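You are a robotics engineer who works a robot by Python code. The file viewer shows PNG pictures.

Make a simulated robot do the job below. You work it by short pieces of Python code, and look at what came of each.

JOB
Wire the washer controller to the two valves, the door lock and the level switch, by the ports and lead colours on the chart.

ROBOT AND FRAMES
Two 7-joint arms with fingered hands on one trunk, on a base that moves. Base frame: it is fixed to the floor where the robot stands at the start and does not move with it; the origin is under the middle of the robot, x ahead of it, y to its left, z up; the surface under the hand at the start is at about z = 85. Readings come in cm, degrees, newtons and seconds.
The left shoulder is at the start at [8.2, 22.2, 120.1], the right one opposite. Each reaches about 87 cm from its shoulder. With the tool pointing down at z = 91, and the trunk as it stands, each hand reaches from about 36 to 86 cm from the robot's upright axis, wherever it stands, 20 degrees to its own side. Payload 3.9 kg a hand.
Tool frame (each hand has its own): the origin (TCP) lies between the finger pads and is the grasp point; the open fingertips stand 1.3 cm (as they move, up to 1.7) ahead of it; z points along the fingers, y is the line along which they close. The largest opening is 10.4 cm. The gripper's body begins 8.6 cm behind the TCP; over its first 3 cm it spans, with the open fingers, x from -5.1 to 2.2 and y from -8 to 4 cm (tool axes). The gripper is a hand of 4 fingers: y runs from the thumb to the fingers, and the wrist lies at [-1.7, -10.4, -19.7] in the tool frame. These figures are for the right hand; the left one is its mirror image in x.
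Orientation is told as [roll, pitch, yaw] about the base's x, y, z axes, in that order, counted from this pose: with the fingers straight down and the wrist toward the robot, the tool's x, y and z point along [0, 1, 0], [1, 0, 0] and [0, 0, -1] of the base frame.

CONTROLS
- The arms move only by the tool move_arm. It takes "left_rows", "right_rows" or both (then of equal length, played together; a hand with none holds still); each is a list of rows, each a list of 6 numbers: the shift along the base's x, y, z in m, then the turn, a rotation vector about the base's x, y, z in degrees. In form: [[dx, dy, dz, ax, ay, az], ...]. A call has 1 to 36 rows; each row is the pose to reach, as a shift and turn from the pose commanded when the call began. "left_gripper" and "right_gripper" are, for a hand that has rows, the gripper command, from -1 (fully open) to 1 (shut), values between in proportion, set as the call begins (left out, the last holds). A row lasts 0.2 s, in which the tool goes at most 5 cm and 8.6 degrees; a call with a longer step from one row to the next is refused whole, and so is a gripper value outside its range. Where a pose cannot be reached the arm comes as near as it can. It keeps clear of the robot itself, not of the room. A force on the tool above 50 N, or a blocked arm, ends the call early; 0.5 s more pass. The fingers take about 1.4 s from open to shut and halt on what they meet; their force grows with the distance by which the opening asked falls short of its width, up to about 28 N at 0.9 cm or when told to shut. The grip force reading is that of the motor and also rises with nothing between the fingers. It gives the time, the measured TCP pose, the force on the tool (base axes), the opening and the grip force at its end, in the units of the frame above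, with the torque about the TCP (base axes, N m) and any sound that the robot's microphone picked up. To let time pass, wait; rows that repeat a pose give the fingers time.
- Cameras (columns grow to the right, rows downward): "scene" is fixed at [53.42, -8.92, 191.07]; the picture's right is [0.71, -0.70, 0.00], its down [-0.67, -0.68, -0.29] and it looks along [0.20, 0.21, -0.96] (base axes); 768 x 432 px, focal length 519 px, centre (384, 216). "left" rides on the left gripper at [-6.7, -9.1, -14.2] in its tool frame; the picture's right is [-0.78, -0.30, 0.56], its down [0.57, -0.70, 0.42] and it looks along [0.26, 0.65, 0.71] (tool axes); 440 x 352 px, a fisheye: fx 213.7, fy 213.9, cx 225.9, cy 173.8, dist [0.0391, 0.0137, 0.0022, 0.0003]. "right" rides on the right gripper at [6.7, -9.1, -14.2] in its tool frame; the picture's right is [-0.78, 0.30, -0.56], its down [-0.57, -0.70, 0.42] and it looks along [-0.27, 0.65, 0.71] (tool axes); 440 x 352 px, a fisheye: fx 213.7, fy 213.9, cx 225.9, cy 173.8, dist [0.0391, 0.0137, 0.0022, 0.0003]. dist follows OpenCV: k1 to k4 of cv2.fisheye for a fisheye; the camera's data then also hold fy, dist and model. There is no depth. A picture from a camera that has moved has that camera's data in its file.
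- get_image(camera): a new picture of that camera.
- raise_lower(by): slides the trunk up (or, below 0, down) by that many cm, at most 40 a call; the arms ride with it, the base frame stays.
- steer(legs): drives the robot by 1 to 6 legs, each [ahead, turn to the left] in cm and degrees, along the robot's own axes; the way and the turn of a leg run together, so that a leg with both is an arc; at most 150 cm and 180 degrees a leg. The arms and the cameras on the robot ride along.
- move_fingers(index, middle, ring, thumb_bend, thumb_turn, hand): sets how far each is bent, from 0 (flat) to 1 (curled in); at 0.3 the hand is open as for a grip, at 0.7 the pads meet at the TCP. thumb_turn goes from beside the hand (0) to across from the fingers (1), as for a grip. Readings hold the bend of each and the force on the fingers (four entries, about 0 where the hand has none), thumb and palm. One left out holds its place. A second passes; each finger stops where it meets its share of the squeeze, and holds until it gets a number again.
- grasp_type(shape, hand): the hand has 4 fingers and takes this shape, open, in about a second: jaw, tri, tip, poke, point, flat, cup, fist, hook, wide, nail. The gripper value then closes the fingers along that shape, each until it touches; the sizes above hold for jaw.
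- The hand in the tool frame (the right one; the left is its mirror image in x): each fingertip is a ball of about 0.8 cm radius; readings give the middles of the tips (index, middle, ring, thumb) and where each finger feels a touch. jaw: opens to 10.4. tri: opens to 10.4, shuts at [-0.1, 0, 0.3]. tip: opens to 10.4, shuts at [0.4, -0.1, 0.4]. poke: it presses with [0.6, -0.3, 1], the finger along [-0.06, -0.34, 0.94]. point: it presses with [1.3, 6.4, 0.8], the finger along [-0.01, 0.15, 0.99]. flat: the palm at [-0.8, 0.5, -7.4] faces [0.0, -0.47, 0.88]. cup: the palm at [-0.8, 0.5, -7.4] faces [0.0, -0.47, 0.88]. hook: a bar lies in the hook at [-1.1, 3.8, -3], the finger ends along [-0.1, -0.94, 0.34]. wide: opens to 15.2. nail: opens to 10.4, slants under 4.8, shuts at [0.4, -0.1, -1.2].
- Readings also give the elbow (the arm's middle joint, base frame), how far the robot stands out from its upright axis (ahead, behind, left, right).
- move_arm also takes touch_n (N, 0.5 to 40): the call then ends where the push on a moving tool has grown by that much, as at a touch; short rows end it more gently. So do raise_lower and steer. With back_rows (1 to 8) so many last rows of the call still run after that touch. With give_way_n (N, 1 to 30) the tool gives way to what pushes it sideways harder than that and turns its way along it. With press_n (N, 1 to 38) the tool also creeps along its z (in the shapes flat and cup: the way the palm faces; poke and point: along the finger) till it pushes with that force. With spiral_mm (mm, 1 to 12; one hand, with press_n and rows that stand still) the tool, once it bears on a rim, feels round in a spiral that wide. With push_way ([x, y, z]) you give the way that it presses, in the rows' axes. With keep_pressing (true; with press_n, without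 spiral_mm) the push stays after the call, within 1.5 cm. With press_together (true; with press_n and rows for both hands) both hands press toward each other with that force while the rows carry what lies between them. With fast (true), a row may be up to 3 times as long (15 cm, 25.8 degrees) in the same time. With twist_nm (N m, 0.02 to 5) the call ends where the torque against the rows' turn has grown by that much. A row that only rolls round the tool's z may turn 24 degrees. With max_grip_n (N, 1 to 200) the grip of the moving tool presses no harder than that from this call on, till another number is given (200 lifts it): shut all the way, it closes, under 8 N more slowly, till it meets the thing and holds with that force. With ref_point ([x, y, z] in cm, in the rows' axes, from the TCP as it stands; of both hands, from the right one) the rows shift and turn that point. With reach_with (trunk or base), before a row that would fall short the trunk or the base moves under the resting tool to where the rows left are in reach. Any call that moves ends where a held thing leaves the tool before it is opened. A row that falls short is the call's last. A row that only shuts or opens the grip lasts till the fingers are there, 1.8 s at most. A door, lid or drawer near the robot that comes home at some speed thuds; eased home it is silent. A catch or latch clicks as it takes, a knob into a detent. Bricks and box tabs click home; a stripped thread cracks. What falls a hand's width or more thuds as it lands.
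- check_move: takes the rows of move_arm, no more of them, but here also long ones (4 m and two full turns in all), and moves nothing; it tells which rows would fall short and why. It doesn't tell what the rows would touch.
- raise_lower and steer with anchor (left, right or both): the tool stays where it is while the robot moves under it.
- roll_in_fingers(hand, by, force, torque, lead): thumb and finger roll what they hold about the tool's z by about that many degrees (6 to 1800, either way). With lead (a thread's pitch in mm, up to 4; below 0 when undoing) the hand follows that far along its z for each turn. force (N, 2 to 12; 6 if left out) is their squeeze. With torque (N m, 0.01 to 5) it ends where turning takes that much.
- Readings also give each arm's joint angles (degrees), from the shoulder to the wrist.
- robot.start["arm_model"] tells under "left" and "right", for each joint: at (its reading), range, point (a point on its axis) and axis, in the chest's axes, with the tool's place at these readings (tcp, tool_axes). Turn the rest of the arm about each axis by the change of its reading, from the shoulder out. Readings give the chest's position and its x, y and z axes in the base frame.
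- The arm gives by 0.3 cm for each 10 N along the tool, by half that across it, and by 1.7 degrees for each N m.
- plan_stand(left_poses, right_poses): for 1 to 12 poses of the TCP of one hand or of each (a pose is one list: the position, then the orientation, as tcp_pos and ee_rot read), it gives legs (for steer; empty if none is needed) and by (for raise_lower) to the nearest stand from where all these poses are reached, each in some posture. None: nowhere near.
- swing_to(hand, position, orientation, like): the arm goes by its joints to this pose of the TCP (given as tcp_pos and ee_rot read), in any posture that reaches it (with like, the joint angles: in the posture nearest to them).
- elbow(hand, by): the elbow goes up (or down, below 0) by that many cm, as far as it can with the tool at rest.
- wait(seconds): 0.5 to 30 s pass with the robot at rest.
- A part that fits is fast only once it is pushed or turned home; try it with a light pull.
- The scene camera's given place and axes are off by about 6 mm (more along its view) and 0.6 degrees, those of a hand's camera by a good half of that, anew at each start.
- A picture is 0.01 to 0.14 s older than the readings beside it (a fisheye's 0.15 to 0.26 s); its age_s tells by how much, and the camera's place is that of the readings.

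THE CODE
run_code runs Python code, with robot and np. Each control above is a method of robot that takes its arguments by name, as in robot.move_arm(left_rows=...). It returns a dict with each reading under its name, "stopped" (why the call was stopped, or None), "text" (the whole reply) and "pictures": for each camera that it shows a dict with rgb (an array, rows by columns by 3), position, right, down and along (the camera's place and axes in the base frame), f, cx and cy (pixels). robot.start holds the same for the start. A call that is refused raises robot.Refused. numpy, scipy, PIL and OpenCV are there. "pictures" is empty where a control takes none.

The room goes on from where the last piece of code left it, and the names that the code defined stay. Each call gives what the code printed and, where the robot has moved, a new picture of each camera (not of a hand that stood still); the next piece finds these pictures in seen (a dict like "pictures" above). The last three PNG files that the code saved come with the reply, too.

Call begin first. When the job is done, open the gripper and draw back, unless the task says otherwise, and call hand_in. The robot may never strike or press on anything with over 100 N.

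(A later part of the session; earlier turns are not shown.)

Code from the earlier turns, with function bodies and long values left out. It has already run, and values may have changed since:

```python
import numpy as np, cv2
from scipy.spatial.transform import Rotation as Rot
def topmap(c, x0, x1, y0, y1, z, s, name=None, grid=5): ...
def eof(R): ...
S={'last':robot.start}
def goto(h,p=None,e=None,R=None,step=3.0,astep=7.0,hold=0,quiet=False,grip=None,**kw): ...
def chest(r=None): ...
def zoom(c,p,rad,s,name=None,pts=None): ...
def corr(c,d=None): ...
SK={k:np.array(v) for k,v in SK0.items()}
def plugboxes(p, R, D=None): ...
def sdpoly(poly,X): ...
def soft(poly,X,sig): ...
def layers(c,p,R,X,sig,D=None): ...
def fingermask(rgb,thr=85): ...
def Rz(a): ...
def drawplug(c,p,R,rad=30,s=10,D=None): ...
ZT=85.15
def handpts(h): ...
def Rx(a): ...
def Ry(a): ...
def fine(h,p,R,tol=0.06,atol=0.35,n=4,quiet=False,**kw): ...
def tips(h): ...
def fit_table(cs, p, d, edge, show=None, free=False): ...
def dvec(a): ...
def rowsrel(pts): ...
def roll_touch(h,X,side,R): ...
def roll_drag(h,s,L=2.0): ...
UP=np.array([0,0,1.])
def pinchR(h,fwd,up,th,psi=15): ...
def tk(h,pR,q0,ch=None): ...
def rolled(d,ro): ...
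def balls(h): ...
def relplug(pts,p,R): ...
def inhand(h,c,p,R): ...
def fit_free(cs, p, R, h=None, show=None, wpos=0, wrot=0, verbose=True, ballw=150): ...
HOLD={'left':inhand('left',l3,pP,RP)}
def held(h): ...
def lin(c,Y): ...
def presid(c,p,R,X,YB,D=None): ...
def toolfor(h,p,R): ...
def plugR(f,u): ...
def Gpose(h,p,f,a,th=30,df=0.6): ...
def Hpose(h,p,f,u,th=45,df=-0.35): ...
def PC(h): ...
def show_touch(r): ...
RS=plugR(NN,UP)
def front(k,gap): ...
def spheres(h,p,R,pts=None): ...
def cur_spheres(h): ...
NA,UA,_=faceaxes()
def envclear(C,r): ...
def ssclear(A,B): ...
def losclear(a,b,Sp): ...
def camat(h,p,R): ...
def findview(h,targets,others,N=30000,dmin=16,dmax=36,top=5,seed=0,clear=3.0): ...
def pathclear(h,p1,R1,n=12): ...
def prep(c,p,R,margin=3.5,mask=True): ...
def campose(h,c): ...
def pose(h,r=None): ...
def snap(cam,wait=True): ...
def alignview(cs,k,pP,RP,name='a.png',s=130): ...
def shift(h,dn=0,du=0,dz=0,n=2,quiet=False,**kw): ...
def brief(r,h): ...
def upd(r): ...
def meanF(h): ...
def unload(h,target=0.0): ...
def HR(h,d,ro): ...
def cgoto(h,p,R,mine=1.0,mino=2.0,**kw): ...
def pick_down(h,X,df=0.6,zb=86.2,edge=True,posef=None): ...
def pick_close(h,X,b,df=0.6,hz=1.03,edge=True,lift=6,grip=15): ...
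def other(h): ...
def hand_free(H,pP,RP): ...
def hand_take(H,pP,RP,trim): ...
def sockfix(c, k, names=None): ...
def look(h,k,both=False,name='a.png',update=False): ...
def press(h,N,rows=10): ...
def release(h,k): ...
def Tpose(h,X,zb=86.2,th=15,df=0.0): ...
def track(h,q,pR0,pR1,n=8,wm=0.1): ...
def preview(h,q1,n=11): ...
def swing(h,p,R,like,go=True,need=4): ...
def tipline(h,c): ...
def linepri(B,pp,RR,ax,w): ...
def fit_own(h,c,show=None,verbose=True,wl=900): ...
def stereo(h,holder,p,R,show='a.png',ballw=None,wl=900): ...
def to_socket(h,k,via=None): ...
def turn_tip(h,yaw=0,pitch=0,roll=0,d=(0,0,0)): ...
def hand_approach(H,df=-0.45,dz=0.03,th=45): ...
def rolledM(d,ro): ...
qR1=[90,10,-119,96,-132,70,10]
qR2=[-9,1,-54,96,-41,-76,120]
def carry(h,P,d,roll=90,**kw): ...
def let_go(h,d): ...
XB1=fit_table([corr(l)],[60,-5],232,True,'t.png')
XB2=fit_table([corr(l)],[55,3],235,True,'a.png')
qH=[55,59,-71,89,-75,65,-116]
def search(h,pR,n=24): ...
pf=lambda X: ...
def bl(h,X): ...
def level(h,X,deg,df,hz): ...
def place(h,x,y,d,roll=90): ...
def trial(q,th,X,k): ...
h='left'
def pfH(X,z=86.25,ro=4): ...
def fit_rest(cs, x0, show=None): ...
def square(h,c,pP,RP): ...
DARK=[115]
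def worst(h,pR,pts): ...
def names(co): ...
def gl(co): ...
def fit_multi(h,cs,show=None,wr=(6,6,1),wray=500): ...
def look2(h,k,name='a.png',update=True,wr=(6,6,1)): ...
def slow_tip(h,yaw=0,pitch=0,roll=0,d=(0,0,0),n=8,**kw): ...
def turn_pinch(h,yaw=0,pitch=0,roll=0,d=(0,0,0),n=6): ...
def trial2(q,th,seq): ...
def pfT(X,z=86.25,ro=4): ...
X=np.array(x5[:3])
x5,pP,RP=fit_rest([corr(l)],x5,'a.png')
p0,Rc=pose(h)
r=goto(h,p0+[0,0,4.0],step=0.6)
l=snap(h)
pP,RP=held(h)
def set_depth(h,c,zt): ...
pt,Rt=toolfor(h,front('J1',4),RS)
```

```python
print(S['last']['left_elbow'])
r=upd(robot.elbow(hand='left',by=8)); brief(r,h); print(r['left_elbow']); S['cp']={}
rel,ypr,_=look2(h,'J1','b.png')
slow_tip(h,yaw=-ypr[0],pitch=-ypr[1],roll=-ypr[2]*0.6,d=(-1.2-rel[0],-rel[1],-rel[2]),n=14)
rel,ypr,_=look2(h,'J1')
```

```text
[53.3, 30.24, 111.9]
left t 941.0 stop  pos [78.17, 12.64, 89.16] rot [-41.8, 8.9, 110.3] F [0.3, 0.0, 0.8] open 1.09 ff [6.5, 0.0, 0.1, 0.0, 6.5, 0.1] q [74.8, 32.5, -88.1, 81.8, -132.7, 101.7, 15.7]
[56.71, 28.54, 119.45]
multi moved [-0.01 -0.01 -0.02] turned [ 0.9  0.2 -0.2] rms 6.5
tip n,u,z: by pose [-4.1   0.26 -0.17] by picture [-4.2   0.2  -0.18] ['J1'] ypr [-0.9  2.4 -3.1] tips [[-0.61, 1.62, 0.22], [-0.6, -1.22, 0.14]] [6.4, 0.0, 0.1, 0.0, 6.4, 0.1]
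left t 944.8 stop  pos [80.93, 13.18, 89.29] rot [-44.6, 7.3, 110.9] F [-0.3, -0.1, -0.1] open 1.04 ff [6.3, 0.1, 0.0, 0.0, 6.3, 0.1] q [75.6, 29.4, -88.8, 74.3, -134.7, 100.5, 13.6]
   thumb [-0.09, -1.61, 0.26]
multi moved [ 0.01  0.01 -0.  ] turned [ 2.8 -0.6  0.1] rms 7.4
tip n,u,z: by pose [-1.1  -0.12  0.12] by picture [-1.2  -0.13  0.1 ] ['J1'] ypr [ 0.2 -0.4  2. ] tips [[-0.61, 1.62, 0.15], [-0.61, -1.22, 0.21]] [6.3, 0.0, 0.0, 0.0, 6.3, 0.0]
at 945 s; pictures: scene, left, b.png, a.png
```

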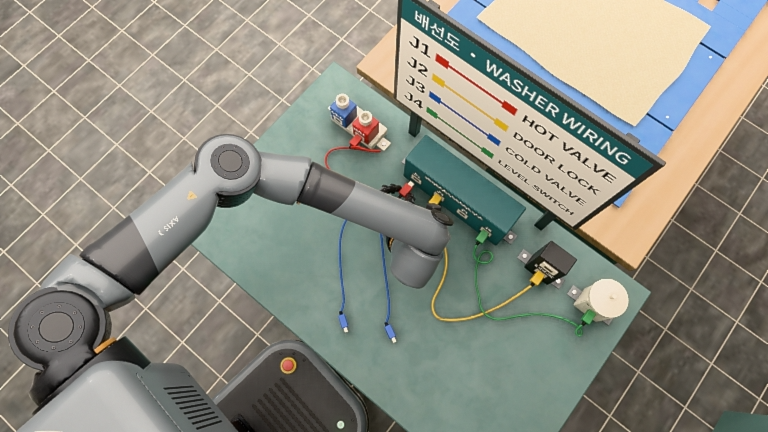

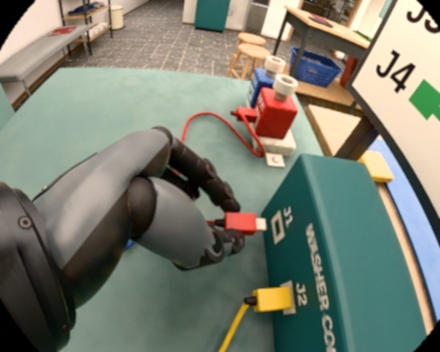

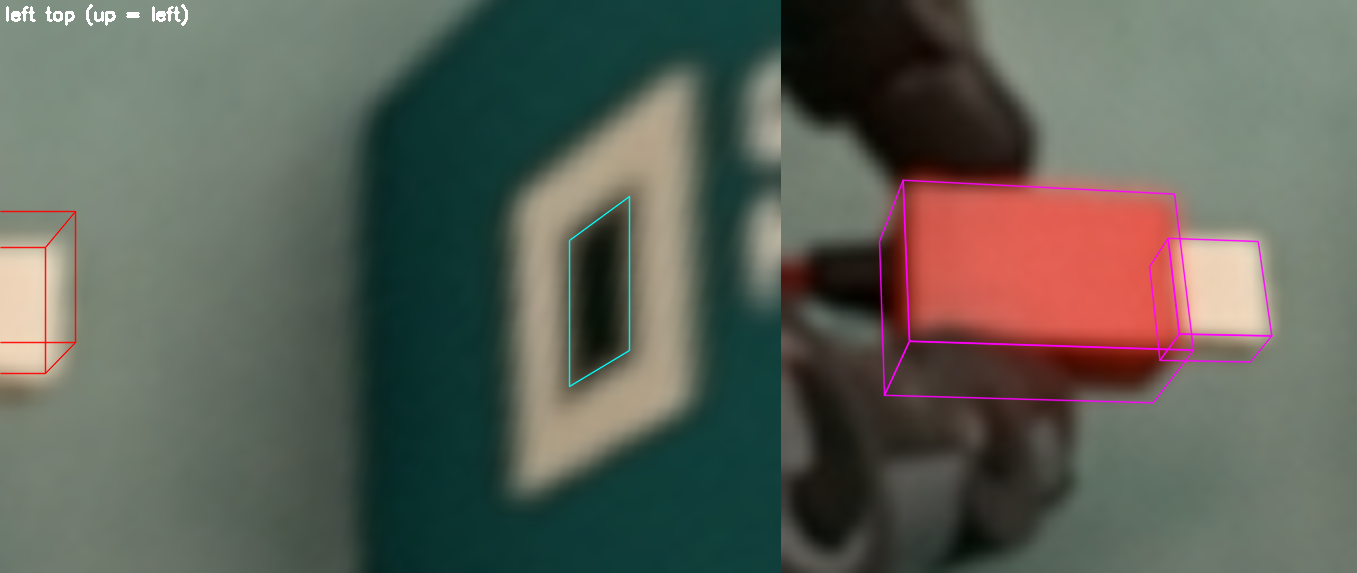

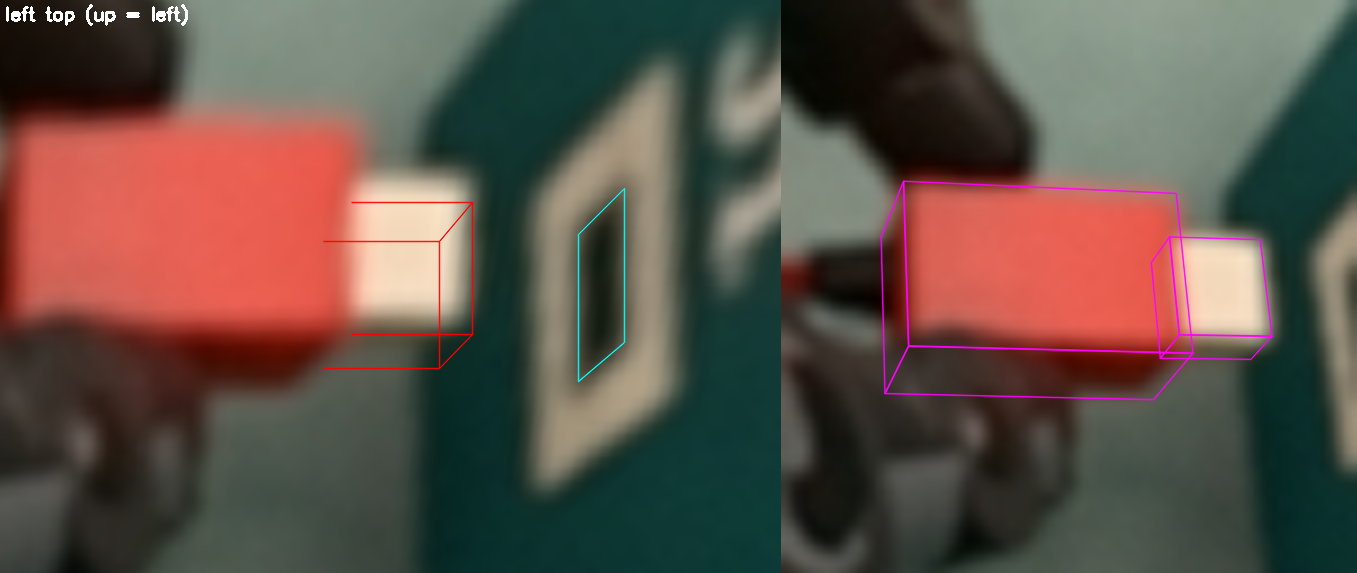

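```python
slow_tip(h,d=(0.65,0.13,-0.03),n=6)
rel,ypr,_=look2(h,'J1','b.png')
if abs(rel[1])>0.06: slow_tip(h,d=(0,-rel[1],0),n=3)
r=shift(h,1.2,n=20,touch_n=3); print(r['left_fingertips'][3])
rel,ypr,_=look2(h,'J1',update=False)
```

```text
left t 946.5 stop  pos [81.71, 13.25, 89.2] rot [-44.5, 7.3, 111.0] F [-0.3, 0.5, 0.6] open 1.03 ff [6.4, 0.0, 0.0, 0.0, 6.5, 0.1] q [75.6, 28.8, -88.7, 72.7, -134.8, 99.9, 12.8]
   thumb [-0.09, -1.61, 0.28]
multi moved [0.06 0.03 0.03] turned [ 1.5 -9.3 -2.8] rms 12.1
tip n,u,z: by pose [-0.44  0.13  0.4 ] by picture [-0.44  0.13  0.4 ] [] ypr [-3.1 -9.6  3.7] tips [[-0.73, 1.56, 0.19], [-0.56, -1.27, 0.3]] [6.4, 0.0, 0.0, 0.1, 6.5, 0.0]
left t 947.7 stop  pos [81.84, 13.29, 89.09] rot [-44.6, 7.3, 111.0] F [0.4, 0.2, 0.1] open 1.03 ff [6.5, 0.1, 0.0, 0.0, 6.5, 0.1] q [75.6, 28.9, -88.7, 72.8, -134.8, 99.8, 12.8]
   thumb [-0.09, -1.61, 0.28]
left t 951.5 stop stopped in row 17 (left hand): the force on the tool changed by as much as was asked; the  pos [82.36, 13.42, 89.21] rot [-44.6, 7.3, 111.0] F [-1.2, 0.8, -0.1] open 1.03 ff [13.6, 0.0, 0.1, 0.0, 13.5, 0.0] q [75.8, 28.5, -88.6, 71.2, -134.9, 99.1, 11.8]
[0.05, -1.47, 0.31]
multi moved [-0.13 -0.04 -0.03] turned [ 2.   1.2 -1.6] rms 12.8
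tip n,u,z: by pose [ 0.02 -0.05  0.24] by picture [ 0.02 -0.05  0.24] [] ypr [-4.6 -8.4  5.9] tips [[-0.8, 1.57, 0.22], [-0.36, -1.24, 0.33]] [7.2, 0.0, 0.0, 0.0, 7.5, 0.1]
at 952 s; pictures: scene, left, b.png, a.png
```

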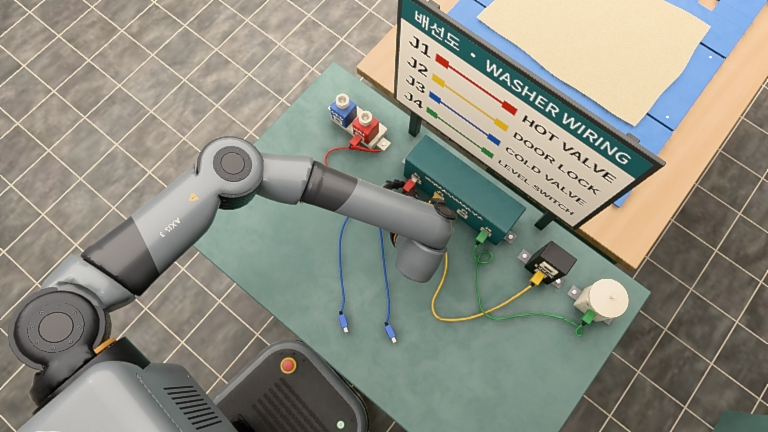

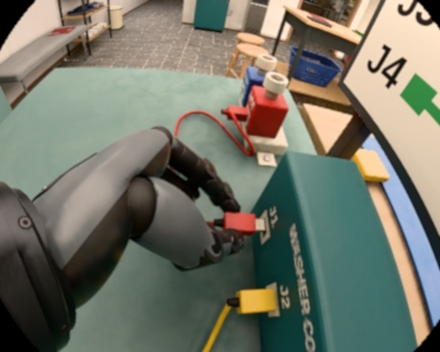

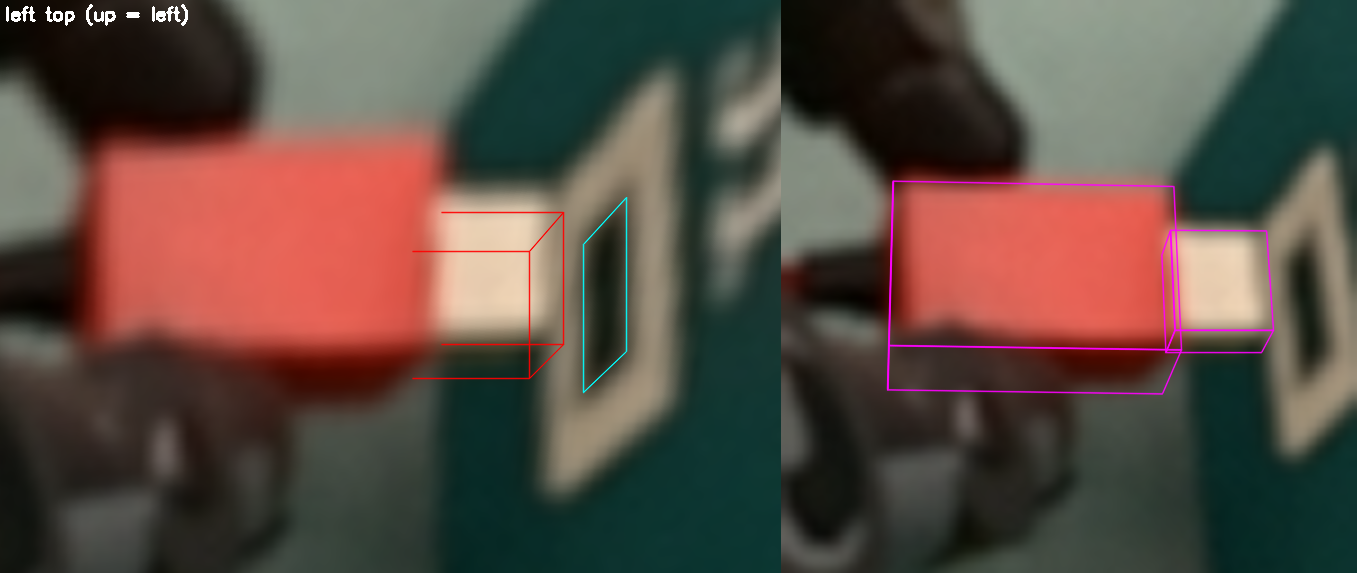

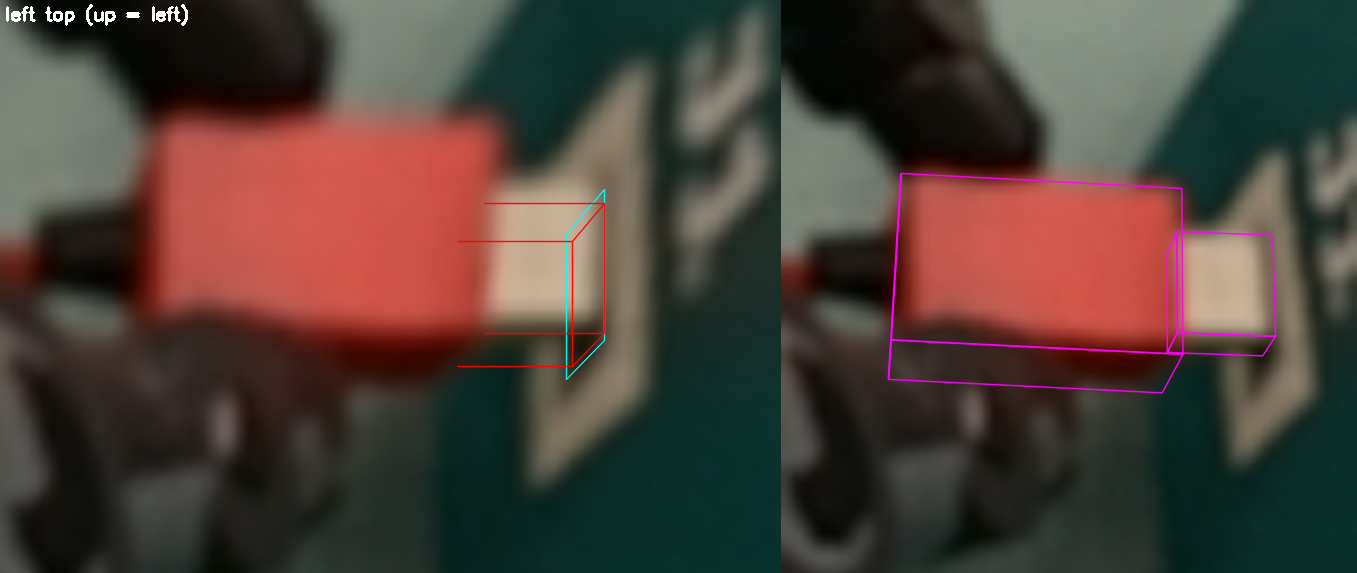

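```python
slow_tip(h,d=(-1.35,0.15,0.08),n=8)
c=snap(h); pP,RP=held(h); HOLD[h]=inhand(h,c,pP,RS); HOLD[h]=fit_multi(h,[c]); set_depth(h,c,0.2)
rel,ypr,_=look2(h,'J1')
```

```text
left t 954.0 stop  pos [81.12, 13.07, 89.19] rot [-44.5, 7.3, 110.9] F [-0.9, 0.2, -0.4] open 1.08 ff [6.7, 0.0, 0.0, 0.0, 6.6, 0.1] q [75.7, 29.3, -88.9, 74.1, -134.5, 100.4, 13.6]
   thumb [-0.1, -1.63, 0.34]
multi moved [-0.14  0.04 -0.03] turned [ 1.1 -1.6  0.2] rms 6.8
tips [[-0.75, 1.58, 0.27], [-0.68, -1.21, 0.13]]
multi moved [ 0.01  0.01 -0.01] turned [0.8 0.4 0.1] rms 7.6
tip n,u,z: by pose [-1.08 -0.04  0.22] by picture [-1.21 -0.07  0.2 ] ['J1'] ypr [ 0.2 -1.2  1.9] tips [[-0.76, 1.58, 0.25], [-0.69, -1.21, 0.15]] [6.2, 0.0, 0.1, 0.0, 6.3, 0.1]
at 955 s; pictures: scene, left, a.png
```

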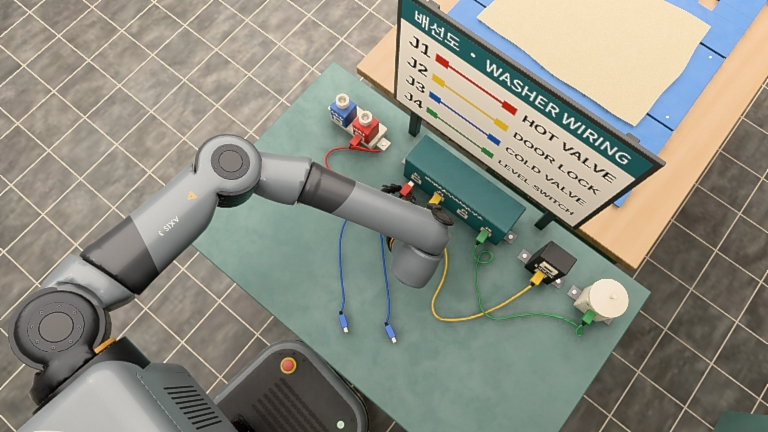

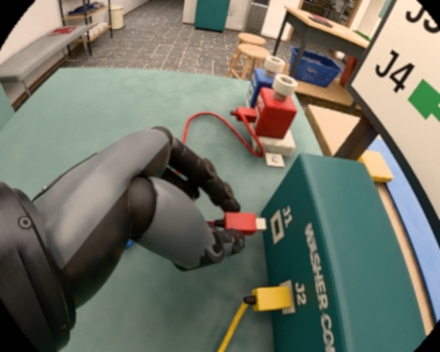

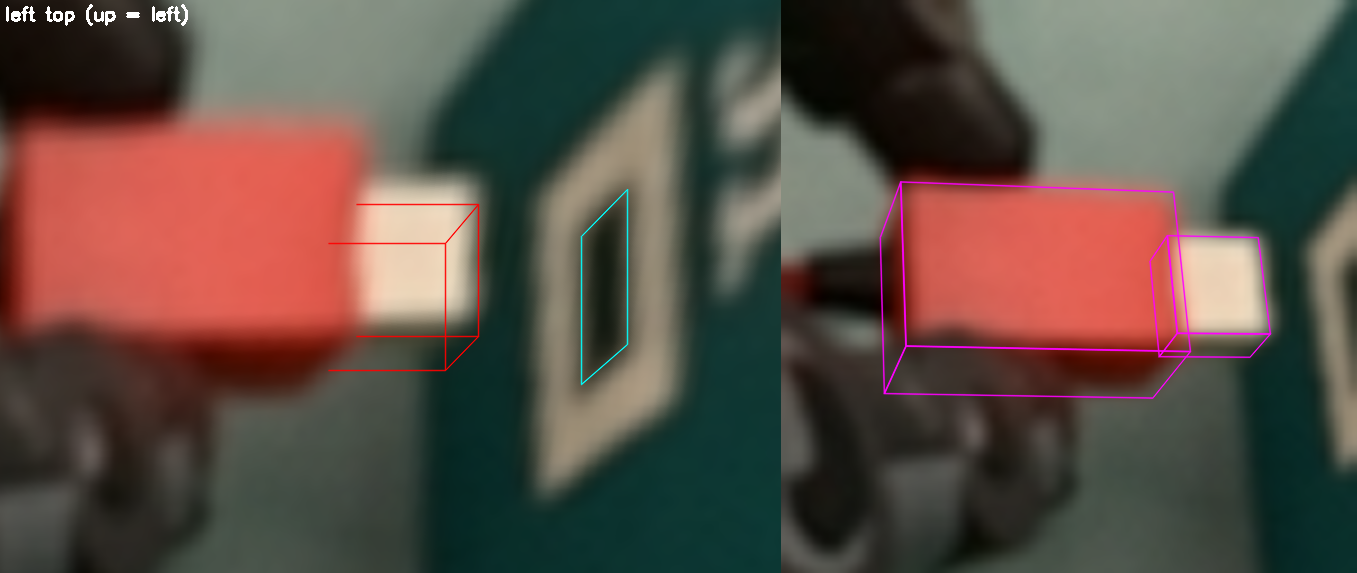

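```python
slow_tip(h,d=(0.7,0.17,-0.03),n=7)
c=snap(h); pP,RP=held(h); alignview([c],'J1',pP,RP,'a.png'); print([round((pP+RP[:,0]*2.18-SK['J1'])@v,2) for v in (NA,UA,UP)])
```

```text
left t 956.5 stop  pos [81.74, 12.93, 89.26] rot [-44.5, 7.3, 111.0] F [-0.5, 0.2, -0.7] open 1.07 ff [6.1, 0.1, 0.1, 0.0, 6.3, 0.0] q [75.9, 28.4, -88.7, 72.2, -134.6, 99.9, 12.7]
   thumb [0.04, -1.54, 0.29]
[np.float64(-0.45), np.float64(0.23), np.float64(0.17)]
at 957 s; pictures: scene, left, a.png
```

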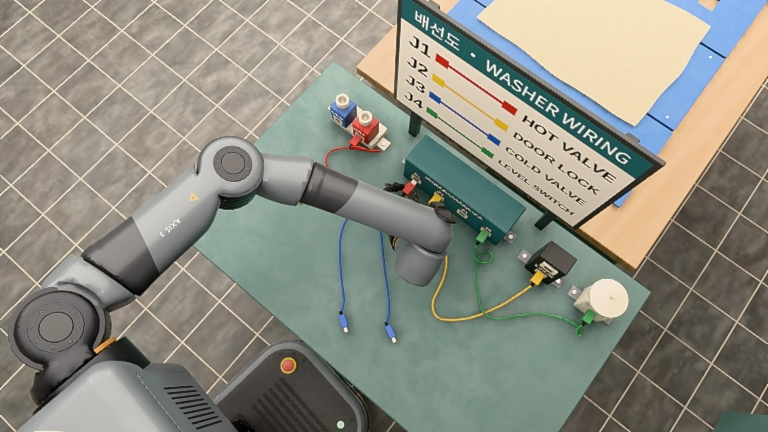

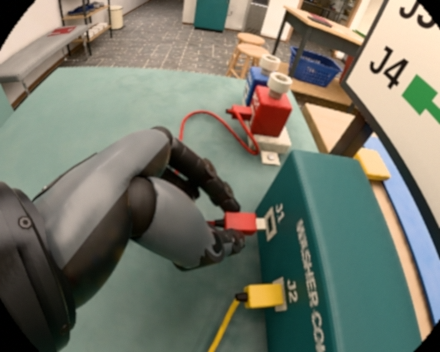

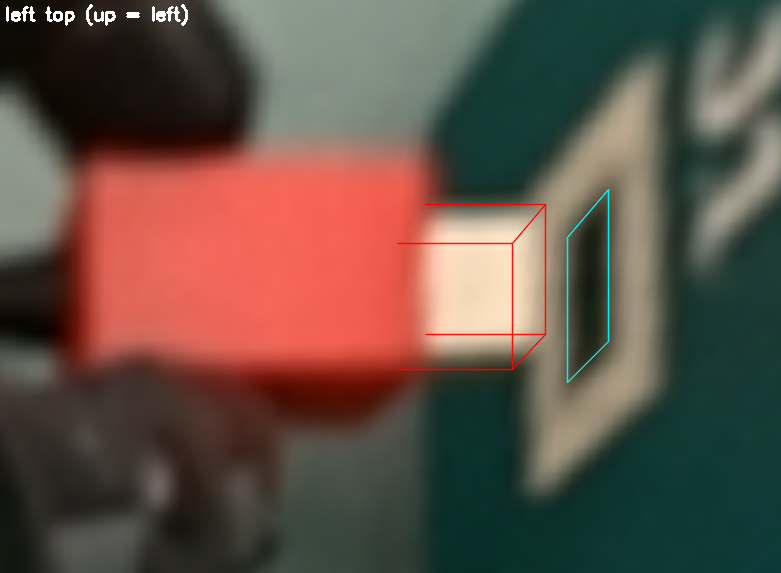

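```python
slow_tip(h,d=(0.3,-0.09,0),n=4)
c=snap(h); pP,RP=held(h); alignview([c],'J1',pP,RP,'b.png'); print([round((pP+RP[:,0]*2.18-SK['J1'])@v,2) for v in (NA,UA,UP)])
r=shift(h,0.9,n=16,touch_n=3); print(r['left_fingertips'][3])
c=snap(h); pP,RP=held(h); alignview([c],'J1',pP,RP,'a.png'); print([round((pP+RP[:,0]*2.18-SK['J1'])@v,2) for v in (NA,UA,UP)])
```

```text
left t 958.1 stop  pos [82.11, 13.09, 89.09] rot [-44.5, 7.3, 110.9] F [-0.7, -0.4, -0.2] open 1.07 ff [6.2, 0.0, 0.0, 0.0, 6.2, 0.1] q [75.9, 28.2, -88.7, 71.3, -134.7, 99.4, 12.2]
   thumb [0.04, -1.54, 0.29]
[np.float64(0.01), np.float64(0.2), np.float64(0.04)]
left t 961.2 stop stopped in row 11 (left hand): the force on the tool changed by as much as was asked; the  pos [82.43, 13.13, 89.08] rot [-44.6, 7.3, 110.9] F [-1.3, -0.4, 0.9] open 1.08 ff [9.8, 0.0, 0.0, 0.1, 9.8, 0.0] q [76.0, 27.9, -88.7, 70.3, -134.7, 99.0, 11.6]
[-0.03, -1.49, 0.32]
[np.float64(0.34), np.float64(0.18), np.float64(0.05)]
at 962 s; pictures: scene, left, b.png, a.png
```

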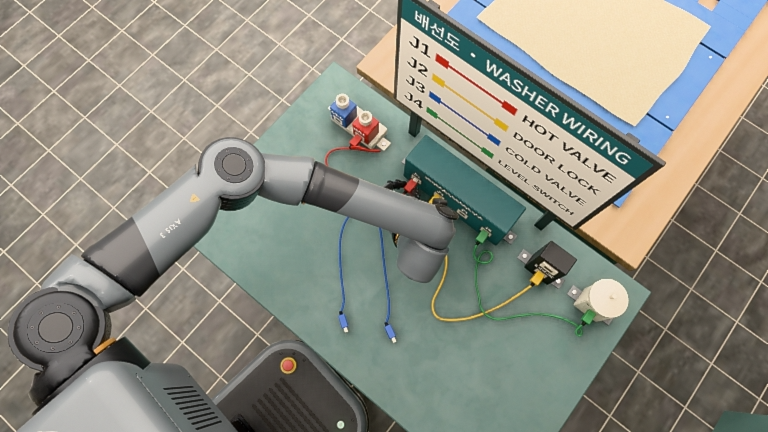

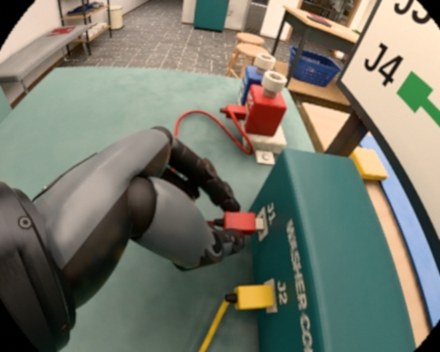

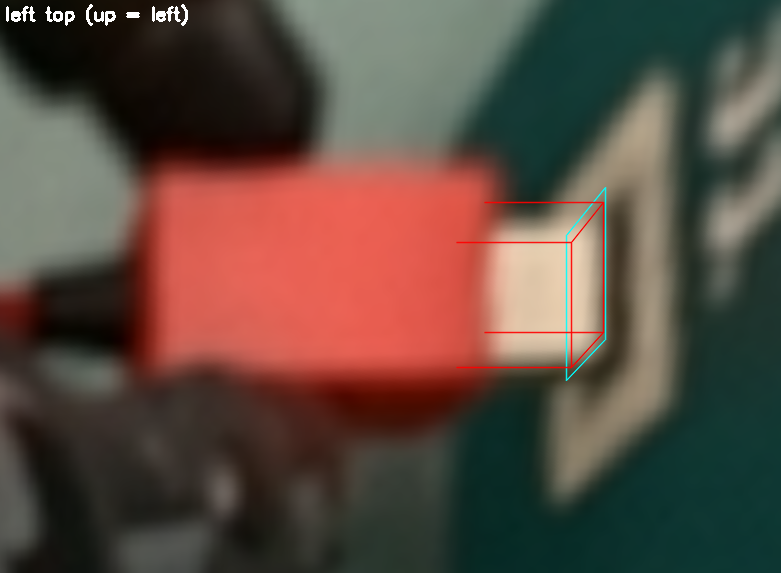

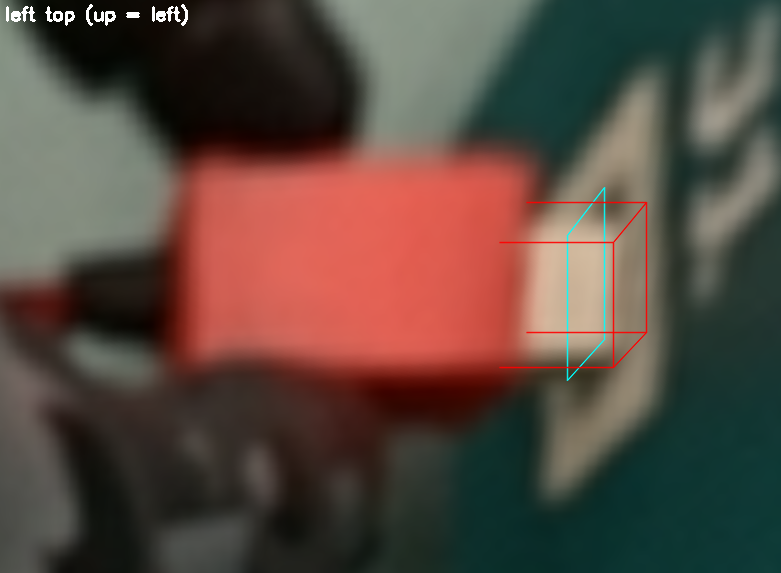

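```python
press(h,5,rows=6)
r=upd(robot.move_arm(left_rows=[[0]*6]*6,left_gripper=1,max_grip_n=24)); brief(r,h); print(r['left_fingertips'])
turn_pinch(h,yaw=6)
sn=press(h,12,rows=10); print(sn,S['last']['left_fingertips'])
def status(h,k,name='a.png'):
    c=snap(h); alignview([c],k,front(k,0),RS,name); bb=balls(h)-SK[k]; print('balls n,u,z',np.round([[b_@v for v in (NA,UA,UP)] for b_ in bb],2).tolist(),'F',np.round(meanF(h),1),S['last'][h+'_finger forces'])
status(h,'J1')
```

```text
left t 963.1 stop  pos [82.58, 13.02, 89.13] rot [-44.5, 7.3, 110.9] F [-4.5, -0.7, -0.7] open 1.08 ff [14.7, 0.1, 0.0, 0.0, 14.7, 0.0] q [75.9, 27.9, -88.7, 70.1, -134.7, 98.7, 11.4]
left t 964.4 stop  pos [82.62, 13.03, 89.14] rot [-44.6, 7.4, 111.0] F [-4.1, 0.3, 0.5] open 1.0 ff [24.0, 0.0, 0.0, 0.0, 23.8, 0.0] q [76.0, 28.0, -88.7, 70.0, -134.7, 98.7, 11.4]
[[-0.76, 0.95, 0.4], [1.14, -0.28, -5.72], [3.04, -0.43, -6.45], [0.05, -1.39, 0.23]]
left t 966.1 stop  pos [82.65, 13.1, 89.05] rot [-44.3, 7.5, 116.8] F [-2.8, -2.2, 1.1] open 0.95 ff [23.7, 0.1, 0.1, 0.0, 25.6, 0.0] q [75.6, 24.7, -87.1, 64.2, -133.2, 101.2, 12.9]
  F n,u,z [-3.4  2.3  0.9] [-0.76, 0.95, 0.4] [0.05, -1.39, 0.23]
left t 969.3 stop  pos [82.84, 12.78, 89.24] rot [-44.2, 7.4, 116.8] F [-9.4, -3.5, 0.3] open 0.98 ff [26.0, 0.0, 0.1, 0.0, 28.0, 0.0] q [75.7, 24.1, -87.1, 62.9, -133.1, 100.8, 12.1]
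False [[-0.76, 0.95, 0.4], [1.16, -0.3, -5.81], [3.04, -0.43, -6.45], [-0.16, -1.39, 0.25]]
balls n,u,z [[-2.3, -0.99, 0.3], [-2.0, 1.42, 0.29]] F [-9.2  2.7  0.6] [25.8, 0.0, 0.1, 0.0, 28.0, 0.0]
at 971 s; pictures: scene, left, a.png
```

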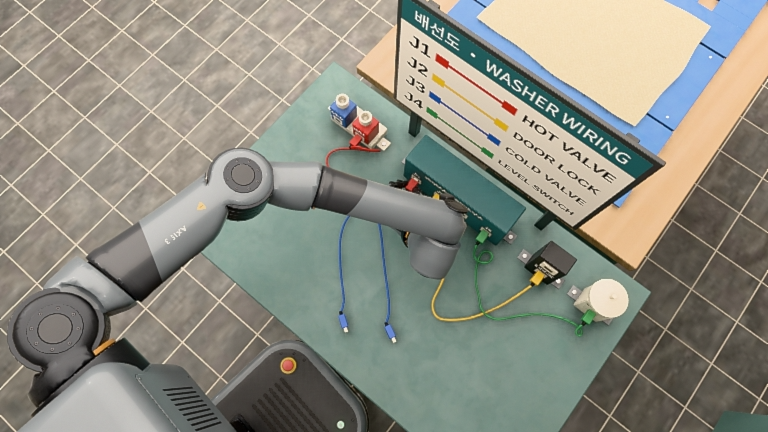

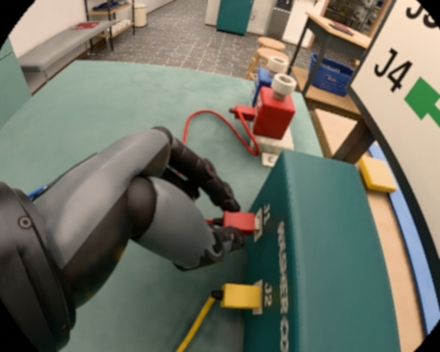

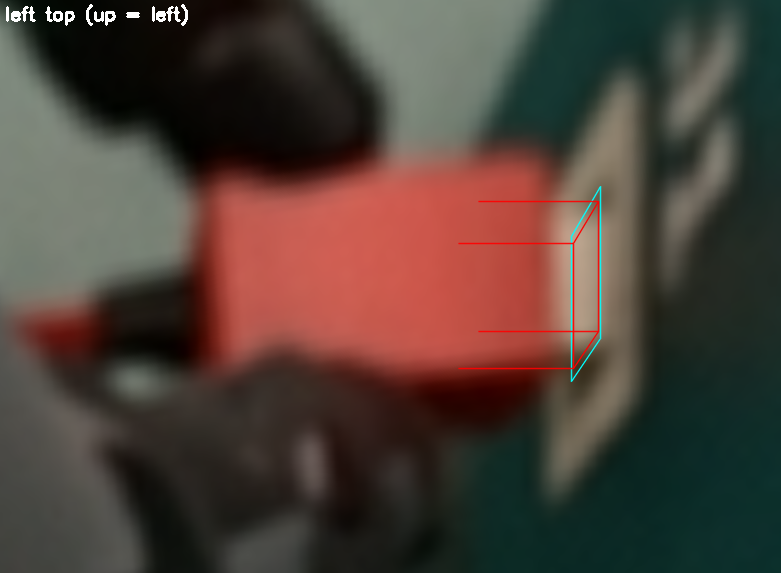

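```python
turn_pinch(h,yaw=-3,d=(0,-0.08,0),n=4)
sn=press(h,16,rows=12)
status(h,'J1')
```

```text
left t 971.6 stop  pos [82.82, 13.05, 89.12] rot [-44.4, 7.1, 113.9] F [-7.7, -4.3, -0.8] open 0.98 ff [25.0, 0.0, 0.1, 0.0, 28.0, 0.0] q [75.9, 25.7, -88.1, 65.9, -133.9, 99.8, 11.6]
  F n,u,z [-7.8  3.3  0.3] [-0.76, 0.95, 0.4] [-0.1, -1.48, 0.22]
   !! 974.9 heard: snap
left t 974.9 stop  pos [83.5, 13.11, 89.25] rot [-44.2, 7.4, 113.8] F [-15.2, -3.8, 0.7] open 0.98 ff [25.1, 0.1, 0.0, 0.0, 27.1, 0.1] q [76.0, 25.5, -87.9, 64.4, -133.8, 98.7, 10.5]
   >> heard: snap
balls n,u,z [[-1.55, -1.27, 0.34], [-1.49, 1.24, 0.22]] F [-15.6   1.9   0.6] [25.1, 0.0, 0.0, 0.0, 27.1, 0.0]
at 976 s; pictures: scene, left, a.png
```

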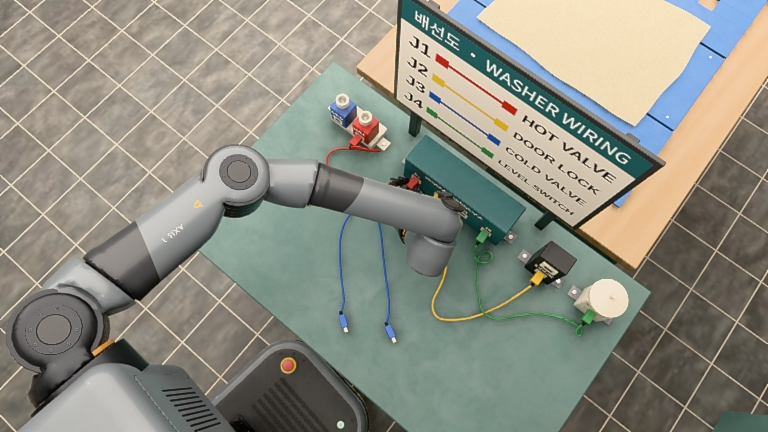

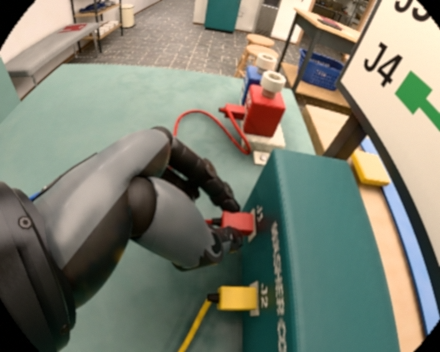

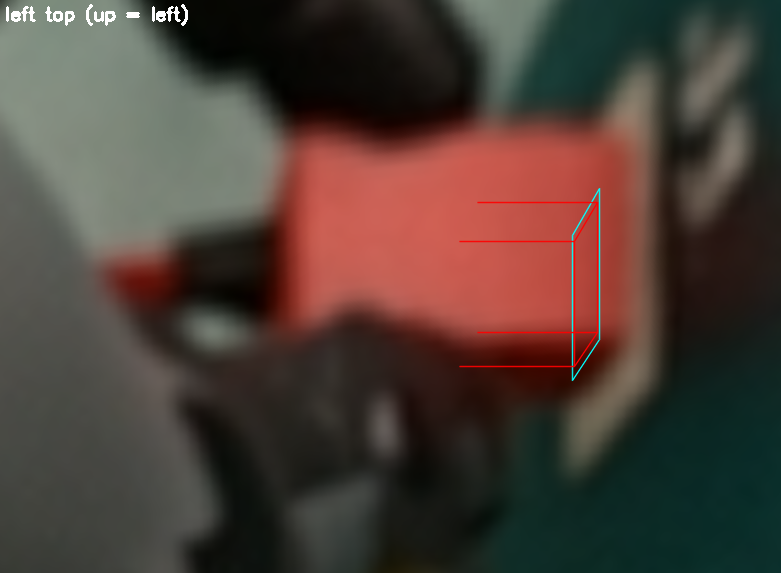

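```python
def finish(h,k,back=(6,7)):
    F=unload(h,2.0)
    r=upd(robot.move_arm(**{h+'_rows':[[0]*6]*2+rowsrel([-NA*0.08*i for i in range(1,6)]),h+'_gripper':0.5},max_grip_n=15)); brief(r,h)
    r=shift(h,-1.0,0,2.5,n=6,touch_n=4)
    if r['stopped']: return None
    p0,Rc=pose(h); goto(h,p0-NA*4+UP*3,R=Rc,step=1.2)
    c=snap(h); zoom(corr(c),SK[k]-NA*1.3,45,8,'a.png'); return c
c=finish(h,'J1')
if c is not None:
    pH,RH=Hpose(h,[70,30,102],dvec(300),UP,th=40,df=-0.45); cgoto(h,pH,RH,step=1.5,astep=5)
    sc=snap('scene'); topmap(sc,42,92,-15,48,85.6,15,'b.png')
```

```text
F n,u,z [-15.6   2.4   0.3] n 84.38
  F n,u,z [-10.8   1.6   0.1] n 84.36
  F n,u,z [-6.   2.4 -0.9] n 84.42
  F n,u,z [-0.4  3.1  0.8] n 84.21
  F n,u,z [0.  2.9 1.2] n 84.21
  F n,u,z [ 0.5  3.2 -0.1] n 84.2
  F n,u,z [0.7 3.1 0.1] n 84.2
  F n,u,z [2.9 3.5 0.9] n 84.18
left t 990.2 stop  pos [82.64, 13.31, 89.05] rot [-44.4, 7.1, 113.7] F [0.4, 0.1, 0.1] open 2.65 ff [0.1, 0.0, 0.0, 0.0, 0.1, 0.0] q [76.0, 26.6, -88.3, 67.4, -133.7, 99.9, 12.2]
left t 991.8 stop  pos [81.71, 13.14, 91.5] rot [-44.4, 7.2, 113.7] F [-0.3, -0.2, 0.3] open 2.65 ff [0.0, 0.1, 0.1, 0.1, 0.1, 0.0] q [77.9, 29.4, -87.7, 72.9, -131.9, 102.9, 13.2]
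left t 993.2 stop  pos [77.65, 12.76, 94.46] rot [-44.4, 7.2, 113.7] F [0.4, 0.7, -0.1] open 2.65 ff [0.0, 0.0, 0.0, 0.0, 0.0, 0.0] q [83.4, 33.4, -92.3, 84.0, -124.3, 105.6, 20.2]
path clear: room 6.9 other arm 28.6 q [  93.  116. -111.  125. -113.   29.  -77.] m 19 e 0.0
left t 997.3 stop  pos [69.58, 30.67, 101.95] rot [-38.7, 10.6, 43.8] F [-0.2, 0.3, 0.3] open 2.65 ff [0.0, 0.1, 0.0, 0.0, 0.0, 0.1] q [92.3, 115.6, -109.9, 125.5, -114.0, 29.9, -75.6]
at 998 s; pictures: scene, left, a.png, b.png
```

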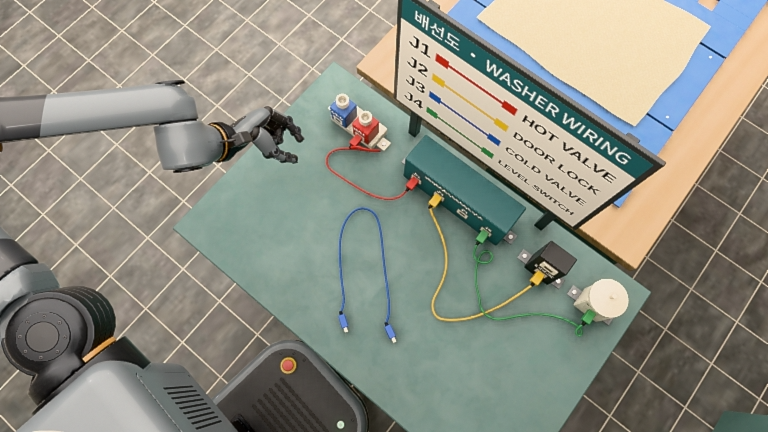

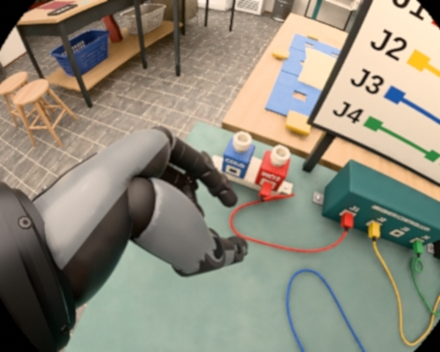

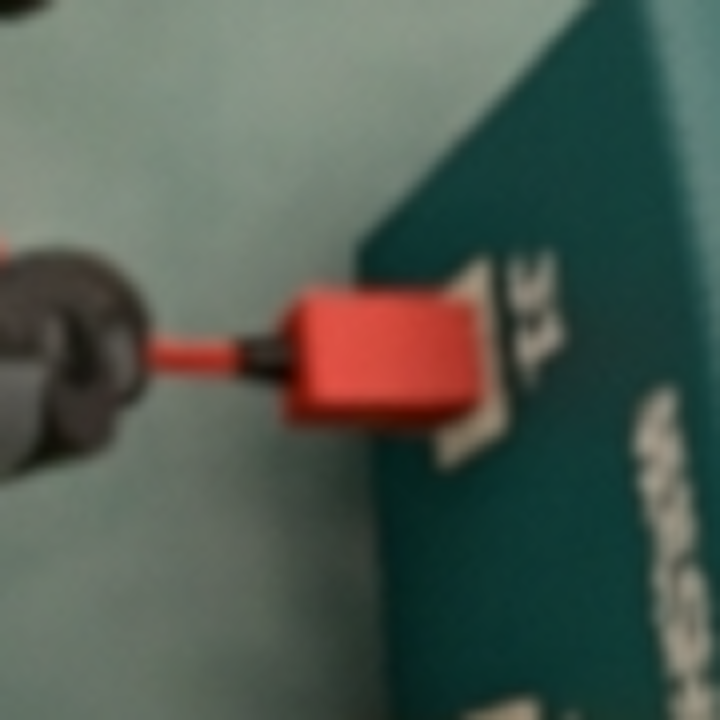

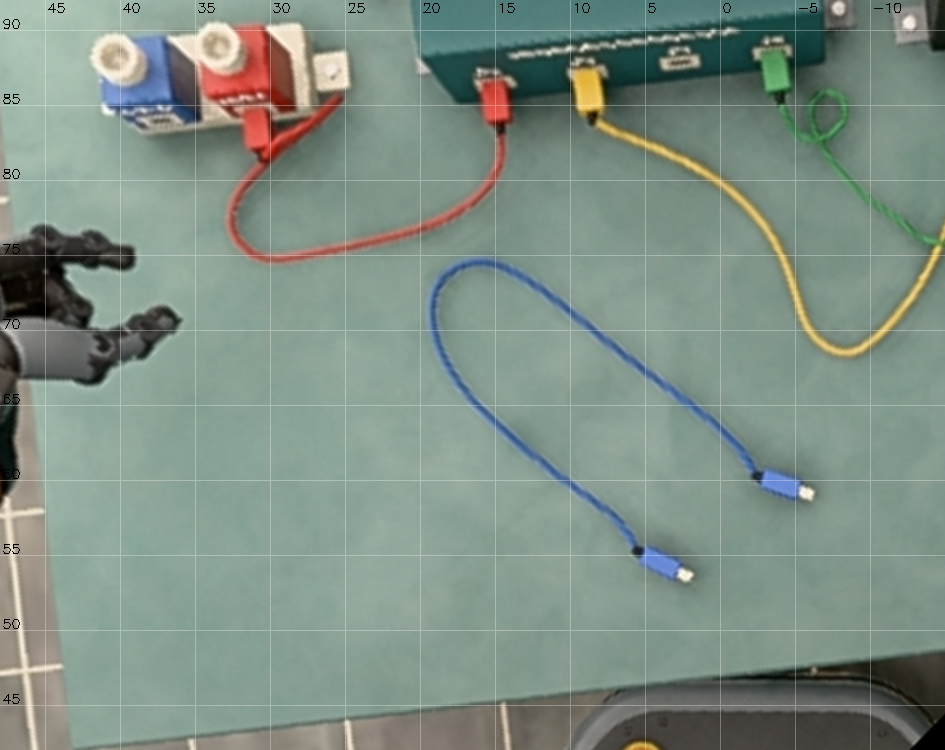

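```python
cp,cR=chest(); print(cp, S['last']['right_joint angles'])
for dz in (0,6):
    ch=(cp+[0,0,dz],cR); print('dz',dz)
    for Xb in (XB1,XB2):
        pR=Gpose('right',np.r_[Xb[:2],86.2],dvec(Xb[2]),UP)
        print('  pick',tk('right',pR,qR1,ch),'|',tk('right',pR,qR2,ch))
    for P_,d,ro in (([66,5,100],260,-45),([66,5,100],250,-35),([66,5,97],255,-40),([68,3,97],250,-35),([64,3,97],260,-45)):
        f,a,u=rolledM(d,ro)
        print('  ',P_,d,ro,'G1',tk('right',Gpose('right',P_,f,a),qR1,ch),'| G2',tk('right',Gpose('right',P_,f,a),qR2,ch),'| H',tk('left',Hpose('left',P_,f,u),qH,ch))
```

```text
[ 19.83  -0.03 123.7 ] [99.1, 132.2, -109.3, 130.0, -104.5, 53.7, -99.0]
dz 0
  pick e0.0 m15 [98, 39, -121, 129, -146, 69, 5] el[57, -29, 131] | e0.0 m15 [-21, 14, -46, 129, -30, -76, 93] el[18, -27, 96]
  pick e0.0 m23 [109, 12, -118, 121, -128, 71, 22] el[56, -14, 132] | e0.0 m22 [-24, 7, -61, 122, -46, -80, 103] el[16, -23, 97]
   [66, 5, 100] 260 -45 G1 e0.0 m19 [134, -4, -125, 119, -134, 90, 23] el[48, -4, 139] | G2 e0.0 m26 [-5, 15, -58, 118, -67, -60, 105] el[26, -27, 95] | H e0.0 m44 [62, 64, -69, 95, -70, 71, -111] el[48, 43, 122]
   [66, 5, 100] 250 -35 G1 e0.0 m27 [132, 5, -119, 117, -124, 85, 14] el[50, -8, 141] | G2 e0.0 m27 [-5, 4, -59, 116, -64, -74, 99] el[26, -22, 95] | H e0.0 m32 [70, 56, -77, 81, -63, 83, -121] el[52, 39, 122]
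   [66, 5, 97] 255 -40 G1 e0.0 m19 [129, -4, -124, 115, -131, 88, 20] el[50, -5, 138] | G2 e0.0 m30 [-6, 11, -59, 114, -67, -65, 107] el[25, -26, 95] | H e0.0 m40 [63, 58, -72, 86, -68, 75, -118] el[50, 41, 120]
   [68, 3, 97] 250 -35 G1 e0.0 m23 [127, 4, -124, 115, -130, 84, 17] el[52, -8, 139] | G2 e0.0 m30 [-5, 8, -56, 114, -62, -69, 103] el[26, -24, 95] | H e0.0 m33 [69, 48, -77, 73, -64, 82, -123] el[53, 36, 120]
   [64, 3, 97] 260 -45 G1 e0.0 m13 [130, -10, -127, 120, -134, 94, 29] el[48, -2, 136] | G2 e0.0 m25 [-9, 21, -58, 119, -72, -57, 112] el[23, -30, 96] | H e0.0 m47 [60, 62, -70, 97, -74, 67, -108] el[49, 43, 120]
dz 6
  pick e0.0 m12 [92, 31, -125, 121, -152, 68, 10] el[58, -26, 132] | e0.0 m24 [-21, 18, -46, 120, -30, -67, 100] el[18, -29, 103]
  pick e0.0 m24 [99, 7, -123, 113, -135, 72, 23] el[57, -13, 132] | e0.0 m31 [-23, 10, -59, 113, -45, -72, 111] el[16, -24, 102]
   [66, 5, 100] 260 -45 G1 e0.0 m12 [123, -11, -130, 111, -138, 94, 24] el[50, -3, 139] | G2 e0.0 m34 [-6, 18, -58, 110, -73, -56, 117] el[25, -29, 101] | H e0.0 m48 [57, 60, -70, 91, -74, 67, -114] el[48, 42, 125]
   [66, 5, 100] 250 -35 G1 e0.0 m20 [123, -3, -124, 110, -128, 87, 18] el[51, -6, 141] | G2 e0.0 m31 [-7, 8, -59, 109, -67, -69, 109] el[25, -24, 101] | H e0.0 m35 [64, 52, -76, 77, -67, 80, -124] el[52, 38, 125]
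   [66, 5, 97] 255 -40 G1 e0.0 m14 [117, -9, -129, 107, -136, 92, 21] el[52, -4, 137] | G2 e0.0 m36 [-7, 13, -59, 105, -72, -61, 118] el[25, -27, 101] | H e0.0 m43 [58, 54, -73, 82, -72, 72, -121] el[50, 40, 123]
   [68, 3, 97] 250 -35 G1 e0.0 m19 [117, -3, -128, 107, -134, 87, 19] el[53, -7, 139] | G2 e0.0 m33 [-6, 10, -55, 106, -66, -64, 113] el[25, -25, 101] | H e0.0 m36 [63, 44, -77, 67, -68, 79, -127] el[53, 35, 123]
   [64, 3, 97] 260 -45 G1 e0.0 m9 [116, -14, -133, 111, -139, 98, 27] el[51, -3, 136] | G2 e0.0 m35 [-9, 23, -59, 109, -78, -55, 125] el[24, -31, 102] | H e0.0 m51 [55, 58, -72, 93, -78, 63, -112] el[48, 42, 123]
at 998 s; pictures: none, as the robot has not moved
```

```python
h='right'; X=np.array(XB1[:3])
pG,RG=Gpose(h,np.r_[X[:2],86.2],dvec(X[2]),UP); print(np.round(eof(RG),1))
swing(h,pG+[3,-2,15],RG,[110,45,-121,132,-135,75,5]); S['cp']={}
r=cgoto(h,pG+[0,0,7]+dvec(X[2])*3,RG,grip=0.55,step=1.5)
DARK[0]=70
c=snap(h); X=fit_table([corr(c)],X,X[2],True,'b.png')
```

```text
[ 28.5   9.8 -40.8]
ik 0.0 5 [ 102.   72. -101.  139. -124.   69.  -29.]
swing path [[62, -38, 104], [64, -32, 104], [65, -26, 103], [65, -20, 102], [64, -14, 102], [62, -8, 101]] room 15.0 other 29.3
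right t 1000.2 stop  pos [62.07, -8.21, 101.2] rot [28.1, 9.8, -41.1] F [0.3, -0.4, -0.1] open 2.76 ff [0.0, 0.0, 0.0, 0.1, 0.0, 0.0] q [98.8, 72.4, -97.1, 139.5, -124.2, 71.2, -29.9]
path clear: room 7.0 other arm 29.4 q [  88.   65. -104.  143. -143.   75.  -17.] m 1 e 0.0
right t 1002.5 stop  pos [58.08, -9.05, 93.36] rot [28.7, 9.8, -40.5] F [0.2, -0.2, 0.0] open 1.98 ff [0.0, 0.0, 0.0, 0.1, 0.1, 0.1] q [89.7, 65.5, -104.2, 143.0, -142.4, 74.4, -17.3]
plug [ 59.86  -4.93 250.74  85.94  -0.05  90.02] rms 8.4
at 1003 s; pictures: scene, right, b.png
```

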